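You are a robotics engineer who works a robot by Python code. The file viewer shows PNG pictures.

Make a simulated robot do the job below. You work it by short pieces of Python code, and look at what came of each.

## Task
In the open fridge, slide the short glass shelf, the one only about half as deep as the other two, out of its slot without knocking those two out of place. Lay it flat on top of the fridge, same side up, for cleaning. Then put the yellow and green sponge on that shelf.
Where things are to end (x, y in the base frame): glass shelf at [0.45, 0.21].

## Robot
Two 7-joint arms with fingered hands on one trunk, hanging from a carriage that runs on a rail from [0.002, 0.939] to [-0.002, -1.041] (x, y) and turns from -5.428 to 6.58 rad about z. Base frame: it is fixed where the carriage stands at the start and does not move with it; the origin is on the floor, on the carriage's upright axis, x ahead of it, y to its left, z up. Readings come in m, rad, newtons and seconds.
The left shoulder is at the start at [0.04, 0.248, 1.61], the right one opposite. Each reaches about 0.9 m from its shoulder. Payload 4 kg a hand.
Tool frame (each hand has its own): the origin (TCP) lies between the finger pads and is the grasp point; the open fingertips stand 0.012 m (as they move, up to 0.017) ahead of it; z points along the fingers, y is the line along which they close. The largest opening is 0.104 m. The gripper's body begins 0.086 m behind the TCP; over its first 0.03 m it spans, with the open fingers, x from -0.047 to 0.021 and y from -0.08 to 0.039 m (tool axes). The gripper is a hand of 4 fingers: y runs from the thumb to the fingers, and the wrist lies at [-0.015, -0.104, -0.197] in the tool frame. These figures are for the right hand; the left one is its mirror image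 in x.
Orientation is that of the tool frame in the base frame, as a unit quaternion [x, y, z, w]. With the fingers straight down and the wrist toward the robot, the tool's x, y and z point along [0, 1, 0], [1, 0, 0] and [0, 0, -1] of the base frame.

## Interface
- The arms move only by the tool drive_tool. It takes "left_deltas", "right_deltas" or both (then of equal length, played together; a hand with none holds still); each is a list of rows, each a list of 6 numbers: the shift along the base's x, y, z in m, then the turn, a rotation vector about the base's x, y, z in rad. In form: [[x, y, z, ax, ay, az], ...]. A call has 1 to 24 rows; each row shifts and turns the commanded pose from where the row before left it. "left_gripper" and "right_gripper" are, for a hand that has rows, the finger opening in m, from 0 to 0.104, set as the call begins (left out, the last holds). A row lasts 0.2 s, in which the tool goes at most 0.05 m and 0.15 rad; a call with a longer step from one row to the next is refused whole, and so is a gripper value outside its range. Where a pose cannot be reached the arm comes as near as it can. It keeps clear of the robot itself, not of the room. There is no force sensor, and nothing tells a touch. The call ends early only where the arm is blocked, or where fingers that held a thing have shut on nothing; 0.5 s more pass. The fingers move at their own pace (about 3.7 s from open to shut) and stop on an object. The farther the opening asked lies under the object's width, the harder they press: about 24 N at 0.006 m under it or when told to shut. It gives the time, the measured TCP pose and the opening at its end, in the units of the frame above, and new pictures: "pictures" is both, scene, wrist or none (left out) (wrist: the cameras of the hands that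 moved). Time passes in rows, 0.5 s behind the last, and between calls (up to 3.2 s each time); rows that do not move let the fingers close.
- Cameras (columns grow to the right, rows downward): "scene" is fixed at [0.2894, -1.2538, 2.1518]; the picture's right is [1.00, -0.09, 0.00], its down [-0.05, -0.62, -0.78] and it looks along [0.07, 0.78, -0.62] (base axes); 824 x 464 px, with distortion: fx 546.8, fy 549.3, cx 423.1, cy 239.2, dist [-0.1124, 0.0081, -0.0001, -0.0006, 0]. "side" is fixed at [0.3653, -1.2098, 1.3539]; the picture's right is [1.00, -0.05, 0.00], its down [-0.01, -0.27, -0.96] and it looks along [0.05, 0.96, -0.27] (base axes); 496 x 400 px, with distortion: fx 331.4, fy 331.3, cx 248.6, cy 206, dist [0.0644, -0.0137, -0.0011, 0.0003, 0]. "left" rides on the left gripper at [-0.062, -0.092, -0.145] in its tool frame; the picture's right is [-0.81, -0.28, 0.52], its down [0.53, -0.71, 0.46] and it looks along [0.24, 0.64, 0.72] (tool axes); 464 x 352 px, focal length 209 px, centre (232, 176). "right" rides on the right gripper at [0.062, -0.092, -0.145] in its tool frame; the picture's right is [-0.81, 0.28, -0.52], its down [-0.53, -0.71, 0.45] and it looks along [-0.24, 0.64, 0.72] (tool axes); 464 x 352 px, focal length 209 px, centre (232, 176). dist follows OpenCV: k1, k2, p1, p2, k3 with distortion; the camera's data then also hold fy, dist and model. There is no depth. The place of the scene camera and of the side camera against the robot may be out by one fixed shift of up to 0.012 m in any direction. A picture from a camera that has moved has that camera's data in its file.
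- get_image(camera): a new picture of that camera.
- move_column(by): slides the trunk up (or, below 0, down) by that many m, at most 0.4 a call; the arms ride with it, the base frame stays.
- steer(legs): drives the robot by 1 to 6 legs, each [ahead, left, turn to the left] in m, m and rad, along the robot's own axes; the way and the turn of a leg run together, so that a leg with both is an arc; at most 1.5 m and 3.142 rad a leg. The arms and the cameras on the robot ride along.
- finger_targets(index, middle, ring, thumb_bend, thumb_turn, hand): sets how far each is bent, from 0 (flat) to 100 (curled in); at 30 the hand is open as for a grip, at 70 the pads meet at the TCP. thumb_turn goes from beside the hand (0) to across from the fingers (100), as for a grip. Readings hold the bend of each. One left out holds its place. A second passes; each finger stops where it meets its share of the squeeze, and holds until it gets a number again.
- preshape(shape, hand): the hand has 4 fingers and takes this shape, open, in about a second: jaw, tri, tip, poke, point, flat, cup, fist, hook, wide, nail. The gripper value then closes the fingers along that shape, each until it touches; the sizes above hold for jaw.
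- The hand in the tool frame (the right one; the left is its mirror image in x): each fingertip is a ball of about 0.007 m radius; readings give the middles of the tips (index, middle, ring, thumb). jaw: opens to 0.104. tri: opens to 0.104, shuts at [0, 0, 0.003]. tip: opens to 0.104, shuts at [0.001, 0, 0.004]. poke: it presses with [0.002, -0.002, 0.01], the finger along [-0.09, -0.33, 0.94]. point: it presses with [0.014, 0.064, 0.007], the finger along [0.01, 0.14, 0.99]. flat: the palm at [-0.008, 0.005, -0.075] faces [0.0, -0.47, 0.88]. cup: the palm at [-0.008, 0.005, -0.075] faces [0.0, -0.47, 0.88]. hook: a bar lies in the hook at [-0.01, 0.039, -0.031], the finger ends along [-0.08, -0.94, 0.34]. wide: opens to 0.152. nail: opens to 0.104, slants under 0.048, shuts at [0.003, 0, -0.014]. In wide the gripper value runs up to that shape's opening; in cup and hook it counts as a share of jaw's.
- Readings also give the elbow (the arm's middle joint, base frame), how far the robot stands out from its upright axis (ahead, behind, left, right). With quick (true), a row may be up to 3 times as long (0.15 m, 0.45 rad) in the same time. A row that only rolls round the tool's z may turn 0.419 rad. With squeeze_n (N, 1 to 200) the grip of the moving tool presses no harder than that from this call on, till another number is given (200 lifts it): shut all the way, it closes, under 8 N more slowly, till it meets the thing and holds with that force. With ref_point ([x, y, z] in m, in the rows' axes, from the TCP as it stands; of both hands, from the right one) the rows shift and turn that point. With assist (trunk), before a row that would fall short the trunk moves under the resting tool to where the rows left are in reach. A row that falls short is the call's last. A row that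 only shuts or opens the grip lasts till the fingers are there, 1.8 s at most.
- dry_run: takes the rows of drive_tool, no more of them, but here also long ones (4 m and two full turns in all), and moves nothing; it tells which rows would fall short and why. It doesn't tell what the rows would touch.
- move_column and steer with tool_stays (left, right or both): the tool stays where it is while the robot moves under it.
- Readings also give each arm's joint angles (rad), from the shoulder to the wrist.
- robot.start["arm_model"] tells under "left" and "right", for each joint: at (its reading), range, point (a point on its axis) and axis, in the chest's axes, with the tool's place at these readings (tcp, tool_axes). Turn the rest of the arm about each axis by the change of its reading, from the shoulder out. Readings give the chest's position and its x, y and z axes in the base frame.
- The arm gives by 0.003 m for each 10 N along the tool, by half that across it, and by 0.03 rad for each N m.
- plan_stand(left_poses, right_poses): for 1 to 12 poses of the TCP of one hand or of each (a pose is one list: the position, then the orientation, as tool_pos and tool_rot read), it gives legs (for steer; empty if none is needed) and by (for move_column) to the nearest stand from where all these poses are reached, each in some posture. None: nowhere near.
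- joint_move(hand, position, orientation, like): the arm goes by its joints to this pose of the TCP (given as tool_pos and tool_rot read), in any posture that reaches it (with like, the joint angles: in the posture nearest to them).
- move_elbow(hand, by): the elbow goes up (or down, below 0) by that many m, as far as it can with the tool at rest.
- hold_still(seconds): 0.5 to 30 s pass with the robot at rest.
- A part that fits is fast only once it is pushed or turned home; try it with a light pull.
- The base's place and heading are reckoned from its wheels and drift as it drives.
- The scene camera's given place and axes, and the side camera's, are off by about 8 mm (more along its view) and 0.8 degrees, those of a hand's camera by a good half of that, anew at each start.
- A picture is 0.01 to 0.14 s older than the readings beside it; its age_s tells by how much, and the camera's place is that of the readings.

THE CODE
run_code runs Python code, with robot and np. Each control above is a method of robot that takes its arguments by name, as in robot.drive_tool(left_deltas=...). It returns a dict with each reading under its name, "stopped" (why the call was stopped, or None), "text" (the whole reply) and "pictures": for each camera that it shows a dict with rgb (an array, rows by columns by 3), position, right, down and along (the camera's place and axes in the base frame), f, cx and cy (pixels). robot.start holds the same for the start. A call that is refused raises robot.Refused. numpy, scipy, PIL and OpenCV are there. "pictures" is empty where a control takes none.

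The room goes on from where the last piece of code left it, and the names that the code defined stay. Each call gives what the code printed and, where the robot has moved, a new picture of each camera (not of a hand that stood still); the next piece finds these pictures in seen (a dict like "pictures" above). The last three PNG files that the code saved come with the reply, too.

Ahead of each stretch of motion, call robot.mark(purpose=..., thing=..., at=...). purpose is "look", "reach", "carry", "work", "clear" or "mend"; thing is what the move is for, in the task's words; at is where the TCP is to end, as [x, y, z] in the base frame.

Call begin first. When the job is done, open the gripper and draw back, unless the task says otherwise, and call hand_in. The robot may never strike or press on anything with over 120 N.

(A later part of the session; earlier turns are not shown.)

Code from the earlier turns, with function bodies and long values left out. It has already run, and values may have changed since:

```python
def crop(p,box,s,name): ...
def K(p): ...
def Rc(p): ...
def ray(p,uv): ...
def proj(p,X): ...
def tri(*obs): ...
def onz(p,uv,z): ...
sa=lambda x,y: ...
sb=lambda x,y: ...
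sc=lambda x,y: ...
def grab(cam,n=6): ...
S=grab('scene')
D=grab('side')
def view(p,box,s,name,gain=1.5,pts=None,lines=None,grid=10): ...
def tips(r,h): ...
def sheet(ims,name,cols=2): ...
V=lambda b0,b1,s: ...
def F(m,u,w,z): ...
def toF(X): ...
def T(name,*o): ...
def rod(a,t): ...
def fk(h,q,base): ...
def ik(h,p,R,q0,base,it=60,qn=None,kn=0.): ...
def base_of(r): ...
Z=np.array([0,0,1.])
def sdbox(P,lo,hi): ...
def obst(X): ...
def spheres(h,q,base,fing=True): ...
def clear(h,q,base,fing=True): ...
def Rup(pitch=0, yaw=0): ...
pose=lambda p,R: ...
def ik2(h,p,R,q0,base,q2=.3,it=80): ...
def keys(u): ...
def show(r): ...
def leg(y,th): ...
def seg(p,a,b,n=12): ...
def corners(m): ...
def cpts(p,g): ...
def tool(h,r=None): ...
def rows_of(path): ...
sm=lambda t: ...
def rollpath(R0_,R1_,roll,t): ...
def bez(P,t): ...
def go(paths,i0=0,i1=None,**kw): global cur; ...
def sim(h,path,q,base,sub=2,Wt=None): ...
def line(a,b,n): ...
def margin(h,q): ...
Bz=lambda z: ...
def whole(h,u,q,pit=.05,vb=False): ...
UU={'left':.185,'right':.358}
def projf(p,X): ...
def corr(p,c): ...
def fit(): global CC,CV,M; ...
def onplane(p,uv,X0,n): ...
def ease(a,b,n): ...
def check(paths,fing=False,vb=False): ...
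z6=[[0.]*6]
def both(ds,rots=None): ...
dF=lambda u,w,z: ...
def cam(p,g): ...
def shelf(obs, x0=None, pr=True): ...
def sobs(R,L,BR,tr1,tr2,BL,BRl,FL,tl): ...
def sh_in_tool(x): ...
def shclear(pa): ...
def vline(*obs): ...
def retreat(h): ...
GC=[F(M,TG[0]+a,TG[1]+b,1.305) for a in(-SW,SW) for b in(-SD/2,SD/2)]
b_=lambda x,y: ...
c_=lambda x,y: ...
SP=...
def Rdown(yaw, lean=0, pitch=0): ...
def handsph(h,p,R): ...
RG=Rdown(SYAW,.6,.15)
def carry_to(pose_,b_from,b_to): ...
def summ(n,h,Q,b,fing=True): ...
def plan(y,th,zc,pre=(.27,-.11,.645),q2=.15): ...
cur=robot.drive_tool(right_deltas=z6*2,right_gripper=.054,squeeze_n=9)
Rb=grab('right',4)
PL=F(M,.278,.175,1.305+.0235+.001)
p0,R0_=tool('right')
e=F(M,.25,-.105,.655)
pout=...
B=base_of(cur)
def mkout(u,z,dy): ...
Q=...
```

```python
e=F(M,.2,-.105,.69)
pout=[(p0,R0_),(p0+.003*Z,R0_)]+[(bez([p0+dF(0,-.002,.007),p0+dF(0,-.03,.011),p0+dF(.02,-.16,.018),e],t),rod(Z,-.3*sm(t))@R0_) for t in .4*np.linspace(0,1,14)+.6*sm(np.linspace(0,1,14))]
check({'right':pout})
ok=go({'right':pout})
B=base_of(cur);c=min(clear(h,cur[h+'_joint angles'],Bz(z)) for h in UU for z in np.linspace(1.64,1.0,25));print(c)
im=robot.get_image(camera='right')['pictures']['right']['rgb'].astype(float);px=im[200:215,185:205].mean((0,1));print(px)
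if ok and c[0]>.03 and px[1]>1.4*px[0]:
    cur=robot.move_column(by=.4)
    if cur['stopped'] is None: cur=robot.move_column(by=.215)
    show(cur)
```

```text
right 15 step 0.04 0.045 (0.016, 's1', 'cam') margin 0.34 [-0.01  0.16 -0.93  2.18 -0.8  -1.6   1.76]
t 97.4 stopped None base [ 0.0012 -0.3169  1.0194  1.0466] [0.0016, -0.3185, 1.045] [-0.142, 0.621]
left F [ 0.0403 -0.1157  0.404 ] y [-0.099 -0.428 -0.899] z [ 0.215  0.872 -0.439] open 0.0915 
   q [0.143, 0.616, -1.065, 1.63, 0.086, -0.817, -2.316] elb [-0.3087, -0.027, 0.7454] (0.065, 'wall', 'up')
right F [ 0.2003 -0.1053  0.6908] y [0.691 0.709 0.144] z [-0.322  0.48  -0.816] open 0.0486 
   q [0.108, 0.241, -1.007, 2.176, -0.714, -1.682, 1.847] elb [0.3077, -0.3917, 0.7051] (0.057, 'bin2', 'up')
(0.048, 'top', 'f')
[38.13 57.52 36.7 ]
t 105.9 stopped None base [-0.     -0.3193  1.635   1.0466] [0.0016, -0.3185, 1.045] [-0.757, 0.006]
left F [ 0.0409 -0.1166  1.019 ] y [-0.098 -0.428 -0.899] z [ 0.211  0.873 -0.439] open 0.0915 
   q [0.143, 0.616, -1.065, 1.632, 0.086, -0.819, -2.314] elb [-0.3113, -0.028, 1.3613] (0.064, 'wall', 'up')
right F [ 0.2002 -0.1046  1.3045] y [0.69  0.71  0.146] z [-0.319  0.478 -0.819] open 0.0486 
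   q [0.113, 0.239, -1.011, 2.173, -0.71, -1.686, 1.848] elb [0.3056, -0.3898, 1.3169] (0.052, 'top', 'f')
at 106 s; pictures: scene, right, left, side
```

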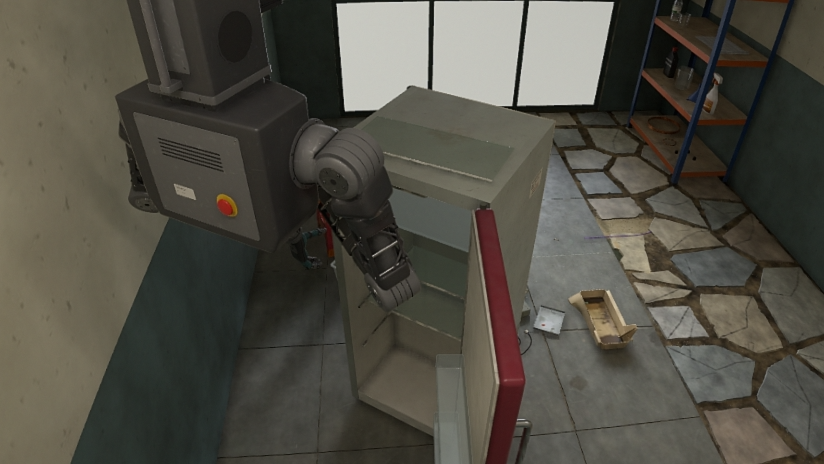

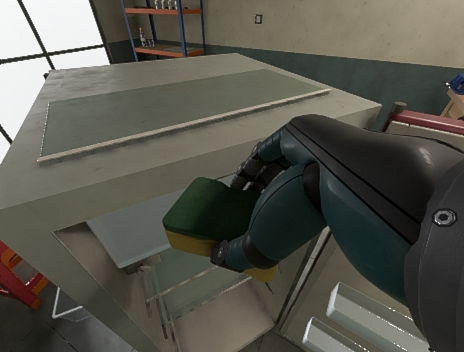

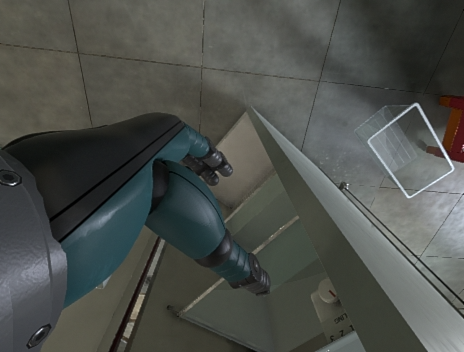

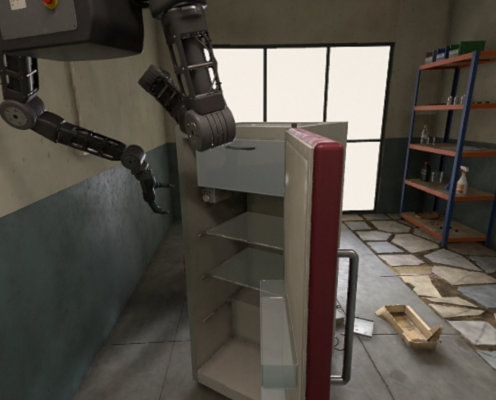

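```python
p0,R0_=tool('right');B=base_of(cur)
d=robot.dry_run(right_deltas=z6);off=(np.array(d[[k for k in d if k.startswith('right fingertips')][0]])-tips(cur,'right')).mean(0);print(off)
e=PL-np.clip(off,-.003,.003);ts=sm(np.linspace(0,1,19))
pup=[(bez([p0,p0+dF(0,.01,.11),e+dF(-.03,-.15,.06),e+.06*Z,e],t),line((p0,R0_),(p0,RG),100)[int(100*sm((t-.2)/.8))][1]) for t in ts]
check({'right':pup})
Q=sim('right',pup,cur['right_joint angles'],B);c=min(clear('right',q,B,False) for q in Q)
print([toF(p)[1:].round(3).tolist() for p,_ in pup])
d=robot.dry_run(right_deltas=rows_of(pup));print(d['text'])
if c[0]>.025 and 'every row' in d['text']:
    go({'right':pup});print(toF(tips(cur,'right')))
    Rb=grab('right',4);view(Rb,(120,110,360,310),5,'a.png',1.4,grid=20)
```

```text
[ 0.0002 -0.0003  0.0012]
right 18 step 0.035 0.044 (0.071, 'frz', 'palm') margin 0.24 [ 0.53  0.3  -0.55  1.6   0.02 -1.06  1.34]
[[-0.105, 1.304], [-0.104, 1.308], [-0.102, 1.319], [-0.098, 1.333], [-0.09, 1.348], [-0.076, 1.362], [-0.056, 1.374], [-0.03, 1.382], [0.0, 1.385], [0.034, 1.386], [0.068, 1.383], [0.1, 1.378], [0.127, 1.371], [0.148, 1.363], [0.162, 1.354], [0.17, 1.344], [0.174, 1.336], [0.175, 1.33], [0.175, 1.328]]
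every row is in reach
right fingertips at the last pose, as now bent (base frame): [[0.474, 0.241, 1.335], [0.481, 0.229, 1.325], [0.486, 0.213, 1.318], [0.418, 0.207, 1.322]]
t 109.8 stopped None base [ 0.0001 -0.3193  1.6349  1.0466] [0.0016, -0.3185, 1.045] [-0.757, 0.006]
left F [ 0.041  -0.1176  1.0198] y [-0.098 -0.428 -0.899] z [ 0.211  0.873 -0.439] open 0.0915 
   q [0.143, 0.618, -1.065, 1.634, 0.087, -0.82, -2.314] elb [-0.3113, -0.028, 1.3613] (0.064, 'wall', 'up')
right F [0.2769 0.1759 1.3303] y [0.457 0.877 0.149] z [-0.452  0.373 -0.81 ] open 0.0486 
   q [0.527, 0.29, -0.539, 1.599, 0.014, -1.058, 1.335] elb [0.3905, -0.2913, 1.375] (0.01, 'frz', 'th')
[[0.2849 0.206  1.3358]
 [0.2969 0.2015 1.3253]
 [0.3109 0.1907 1.3184]
 [0.2579 0.148  1.3231]]
at 110 s; pictures: scene, right, side, a.png
```

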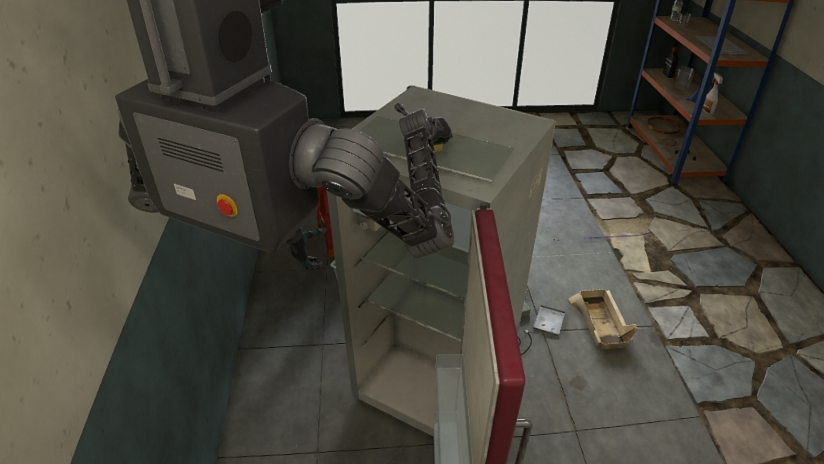

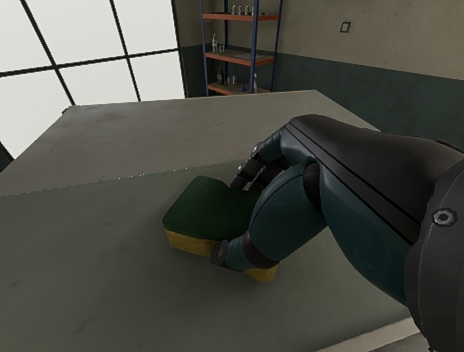

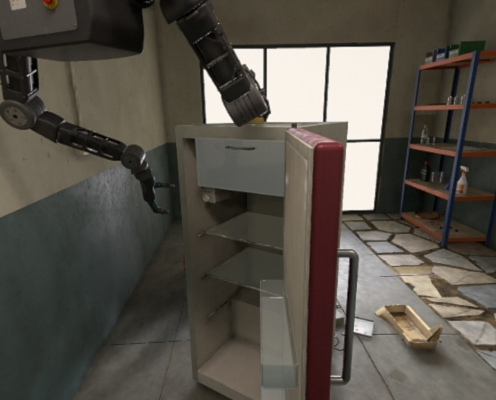

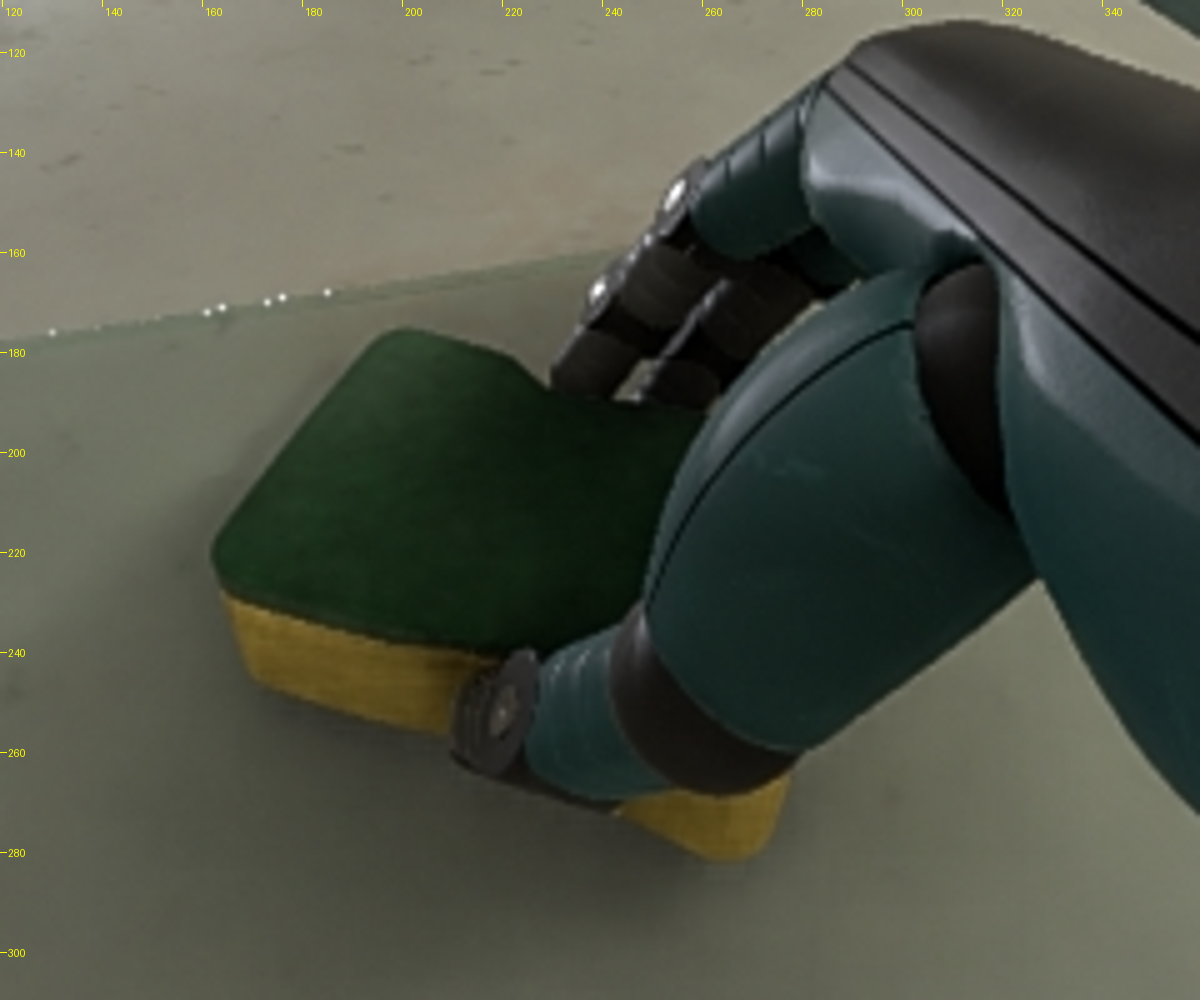

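```python
e=F(M,.16,-.03,1.45)
robot.mark(purpose='clear',thing='yellow and green sponge',at=[float(v) for v in e])
cur=robot.drive_tool(right_deltas=z6,right_gripper=.094);print(cur['right_gripper_width'])
p0,R0_=tool('right')
pb=[(bez([p0,p0+.07*Z,p0+dF(-.02,-.03,.12),e],t),R0_) for t in sm(np.linspace(0,1,14))]
check({'right':pb});d=robot.dry_run(right_deltas=rows_of(pb));print(d['text'])
Q=sim('right',pb,cur['right_joint angles'],B);c=min(clear('right',q,B,False) for q in Q)
if cur['right_gripper_width']>.083 and c[0]>.025 and 'every row' in d['text']: go({'right':pb})
Rb=grab('right',4);Sb=grab('scene',6);Db=grab('side',6)
view(Rb,(0,0,464,352),3,'a.png',1.3,grid=20,pts=proj(cam(Rb,2),GC))
sheet([view(S,(320,70,570,464),3,None,1.7,grid=0),view(Sb,(320,70,570,464),3,None,1.7,grid=0)],'b.png')
sheet([view(D,(170,90,370,400),3,None,1.4,grid=0),view(Db,(170,90,370,400),3,None,1.4,grid=0)],'c.png')
```

```text
0.0946
right 13 step 0.04 0.0 (0.071, 'frz', 'palm') margin 0.27 [ 0.48  0.13 -0.82  2.19 -0.26 -1.74  1.48]
every row is in reach
right fingertips at the last pose, as now bent (base frame): [[0.28, 0.149, 1.458], [0.288, 0.137, 1.449], [0.297, 0.124, 1.442], [0.188, 0.094, 1.439]]
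t 113.7 stopped None base [-0.     -0.3193  1.6347  1.0466] [0.0016, -0.3185, 1.045] [-0.757, 0.006]
left F [ 0.0408 -0.1177  1.0198] y [-0.098 -0.428 -0.899] z [ 0.211  0.873 -0.439] open 0.0915 
   q [0.143, 0.618, -1.065, 1.635, 0.087, -0.82, -2.314] elb [-0.3118, -0.0278, 1.3595] (0.064, 'wall', 'up')
right F [ 0.1605 -0.0295  1.4509] y [0.46  0.875 0.152] z [-0.444  0.375 -0.813] open 0.0949 
   q [0.541, 0.173, -0.859, 2.194, -0.216, -1.765, 1.543] elb [0.3574, -0.2637, 1.3665] (0.113, 'door', 'up')
at 114 s; pictures: scene, right, side, a.png, b.png, c.png
```

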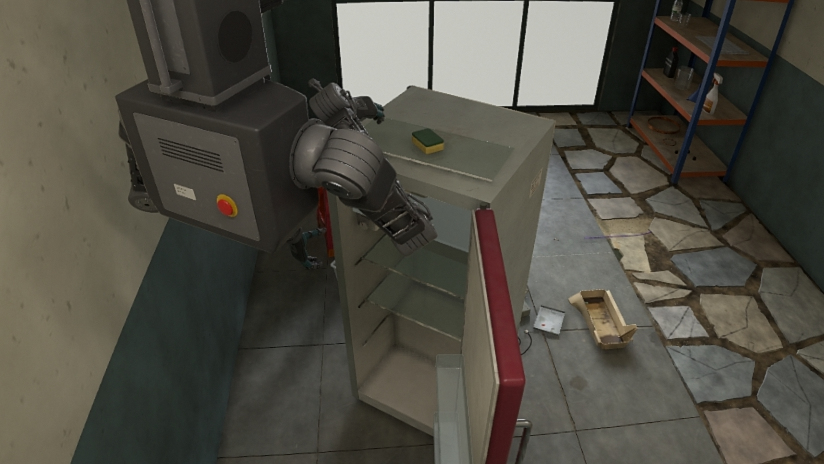

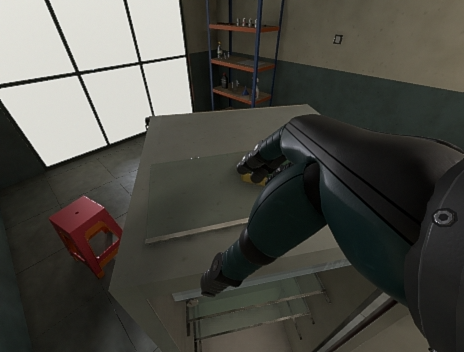

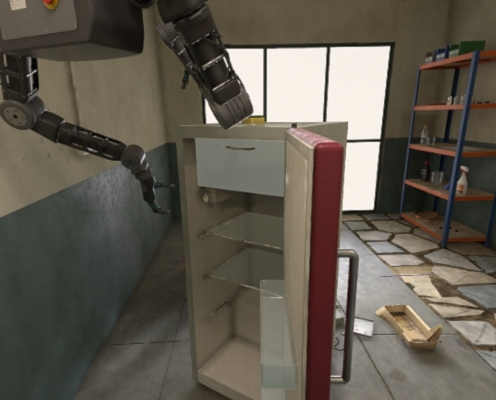

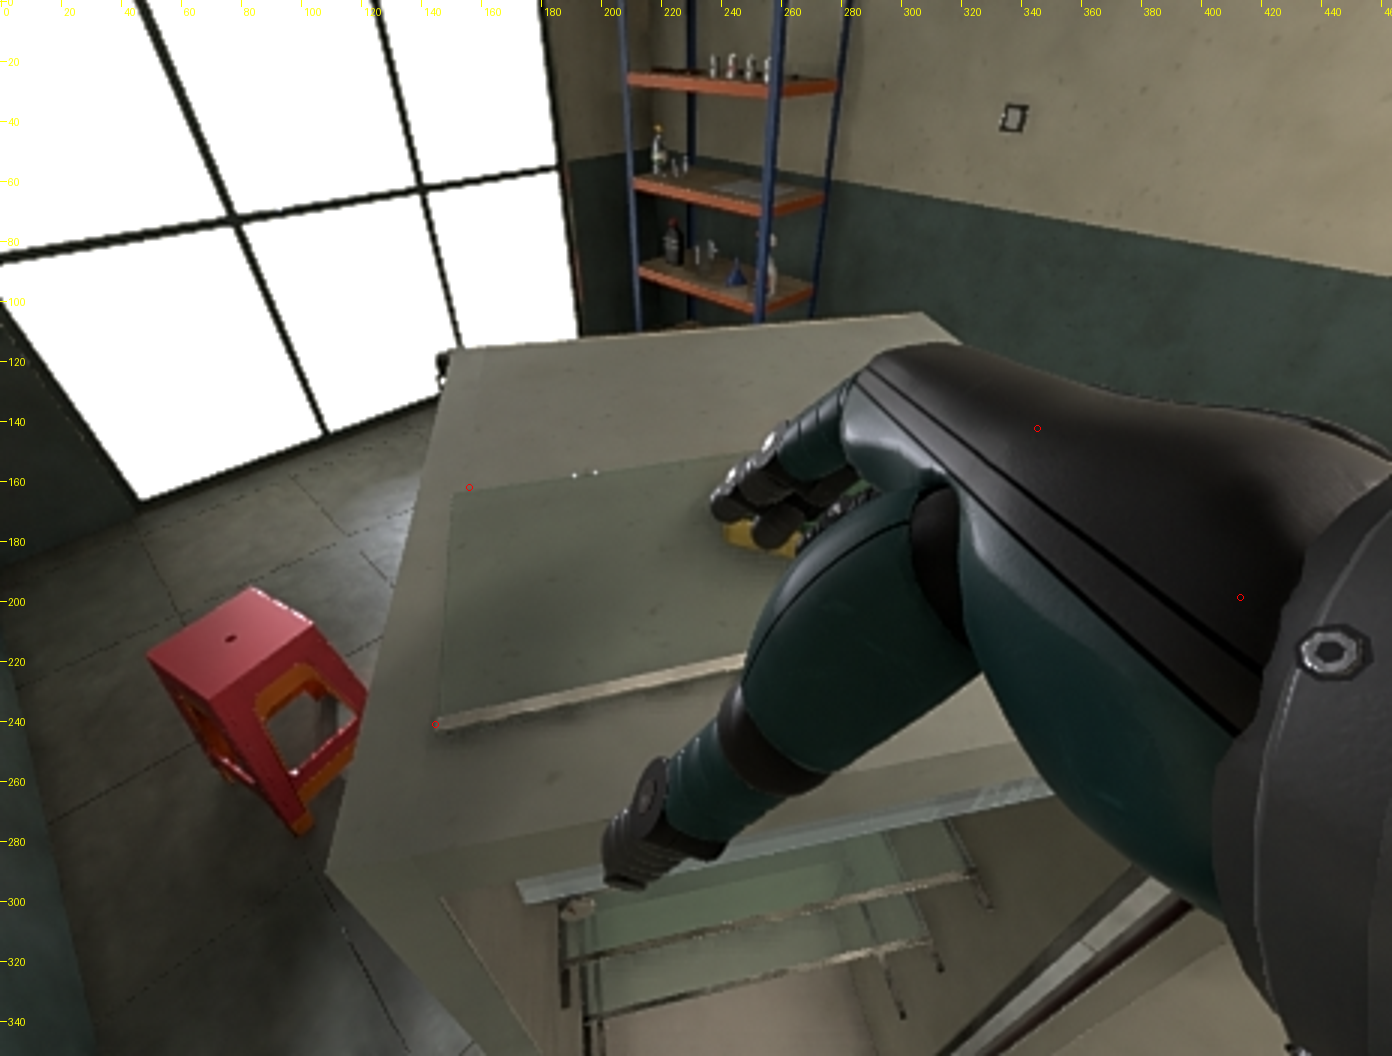

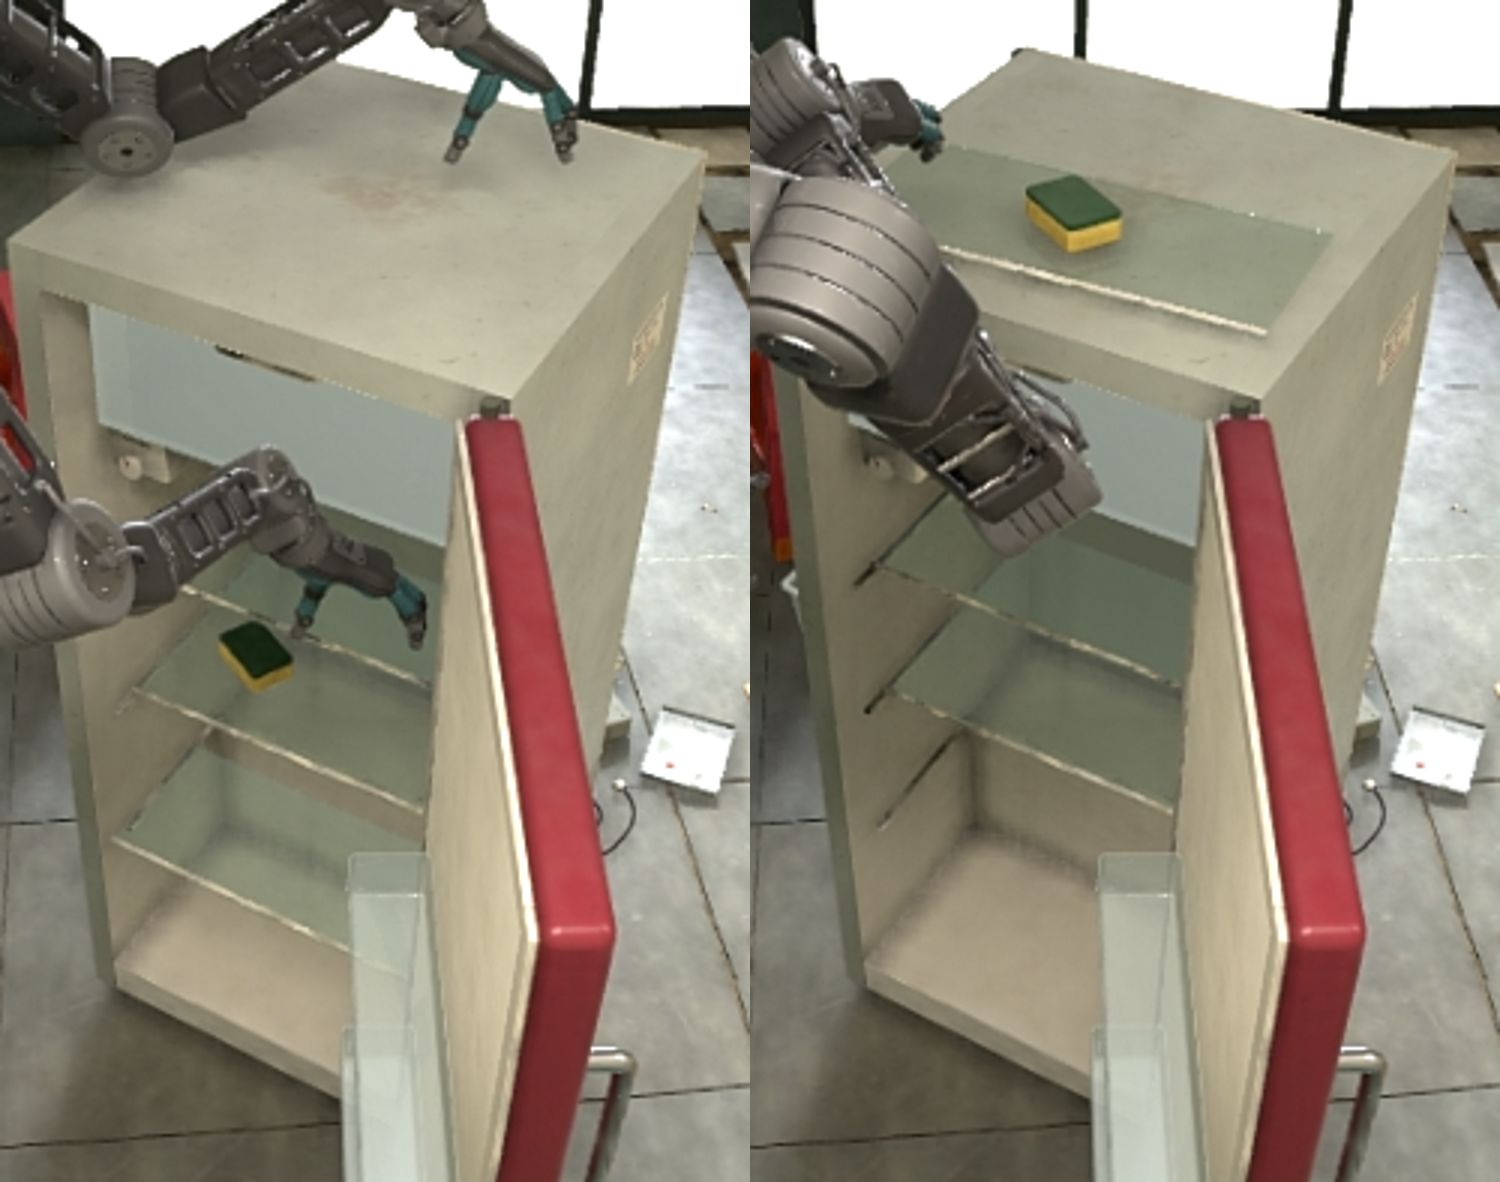

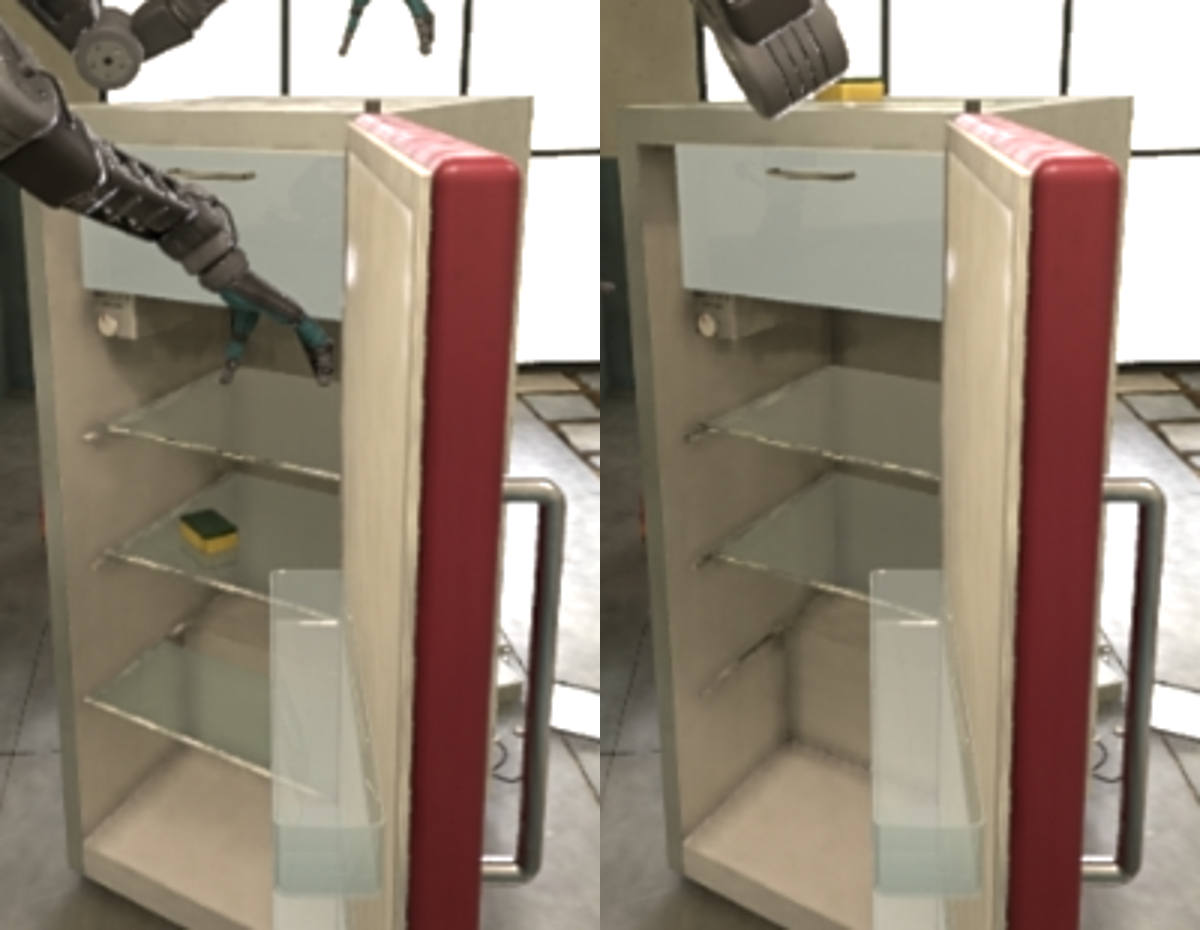

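Request:
hand_in()

```text
Handed in.
```

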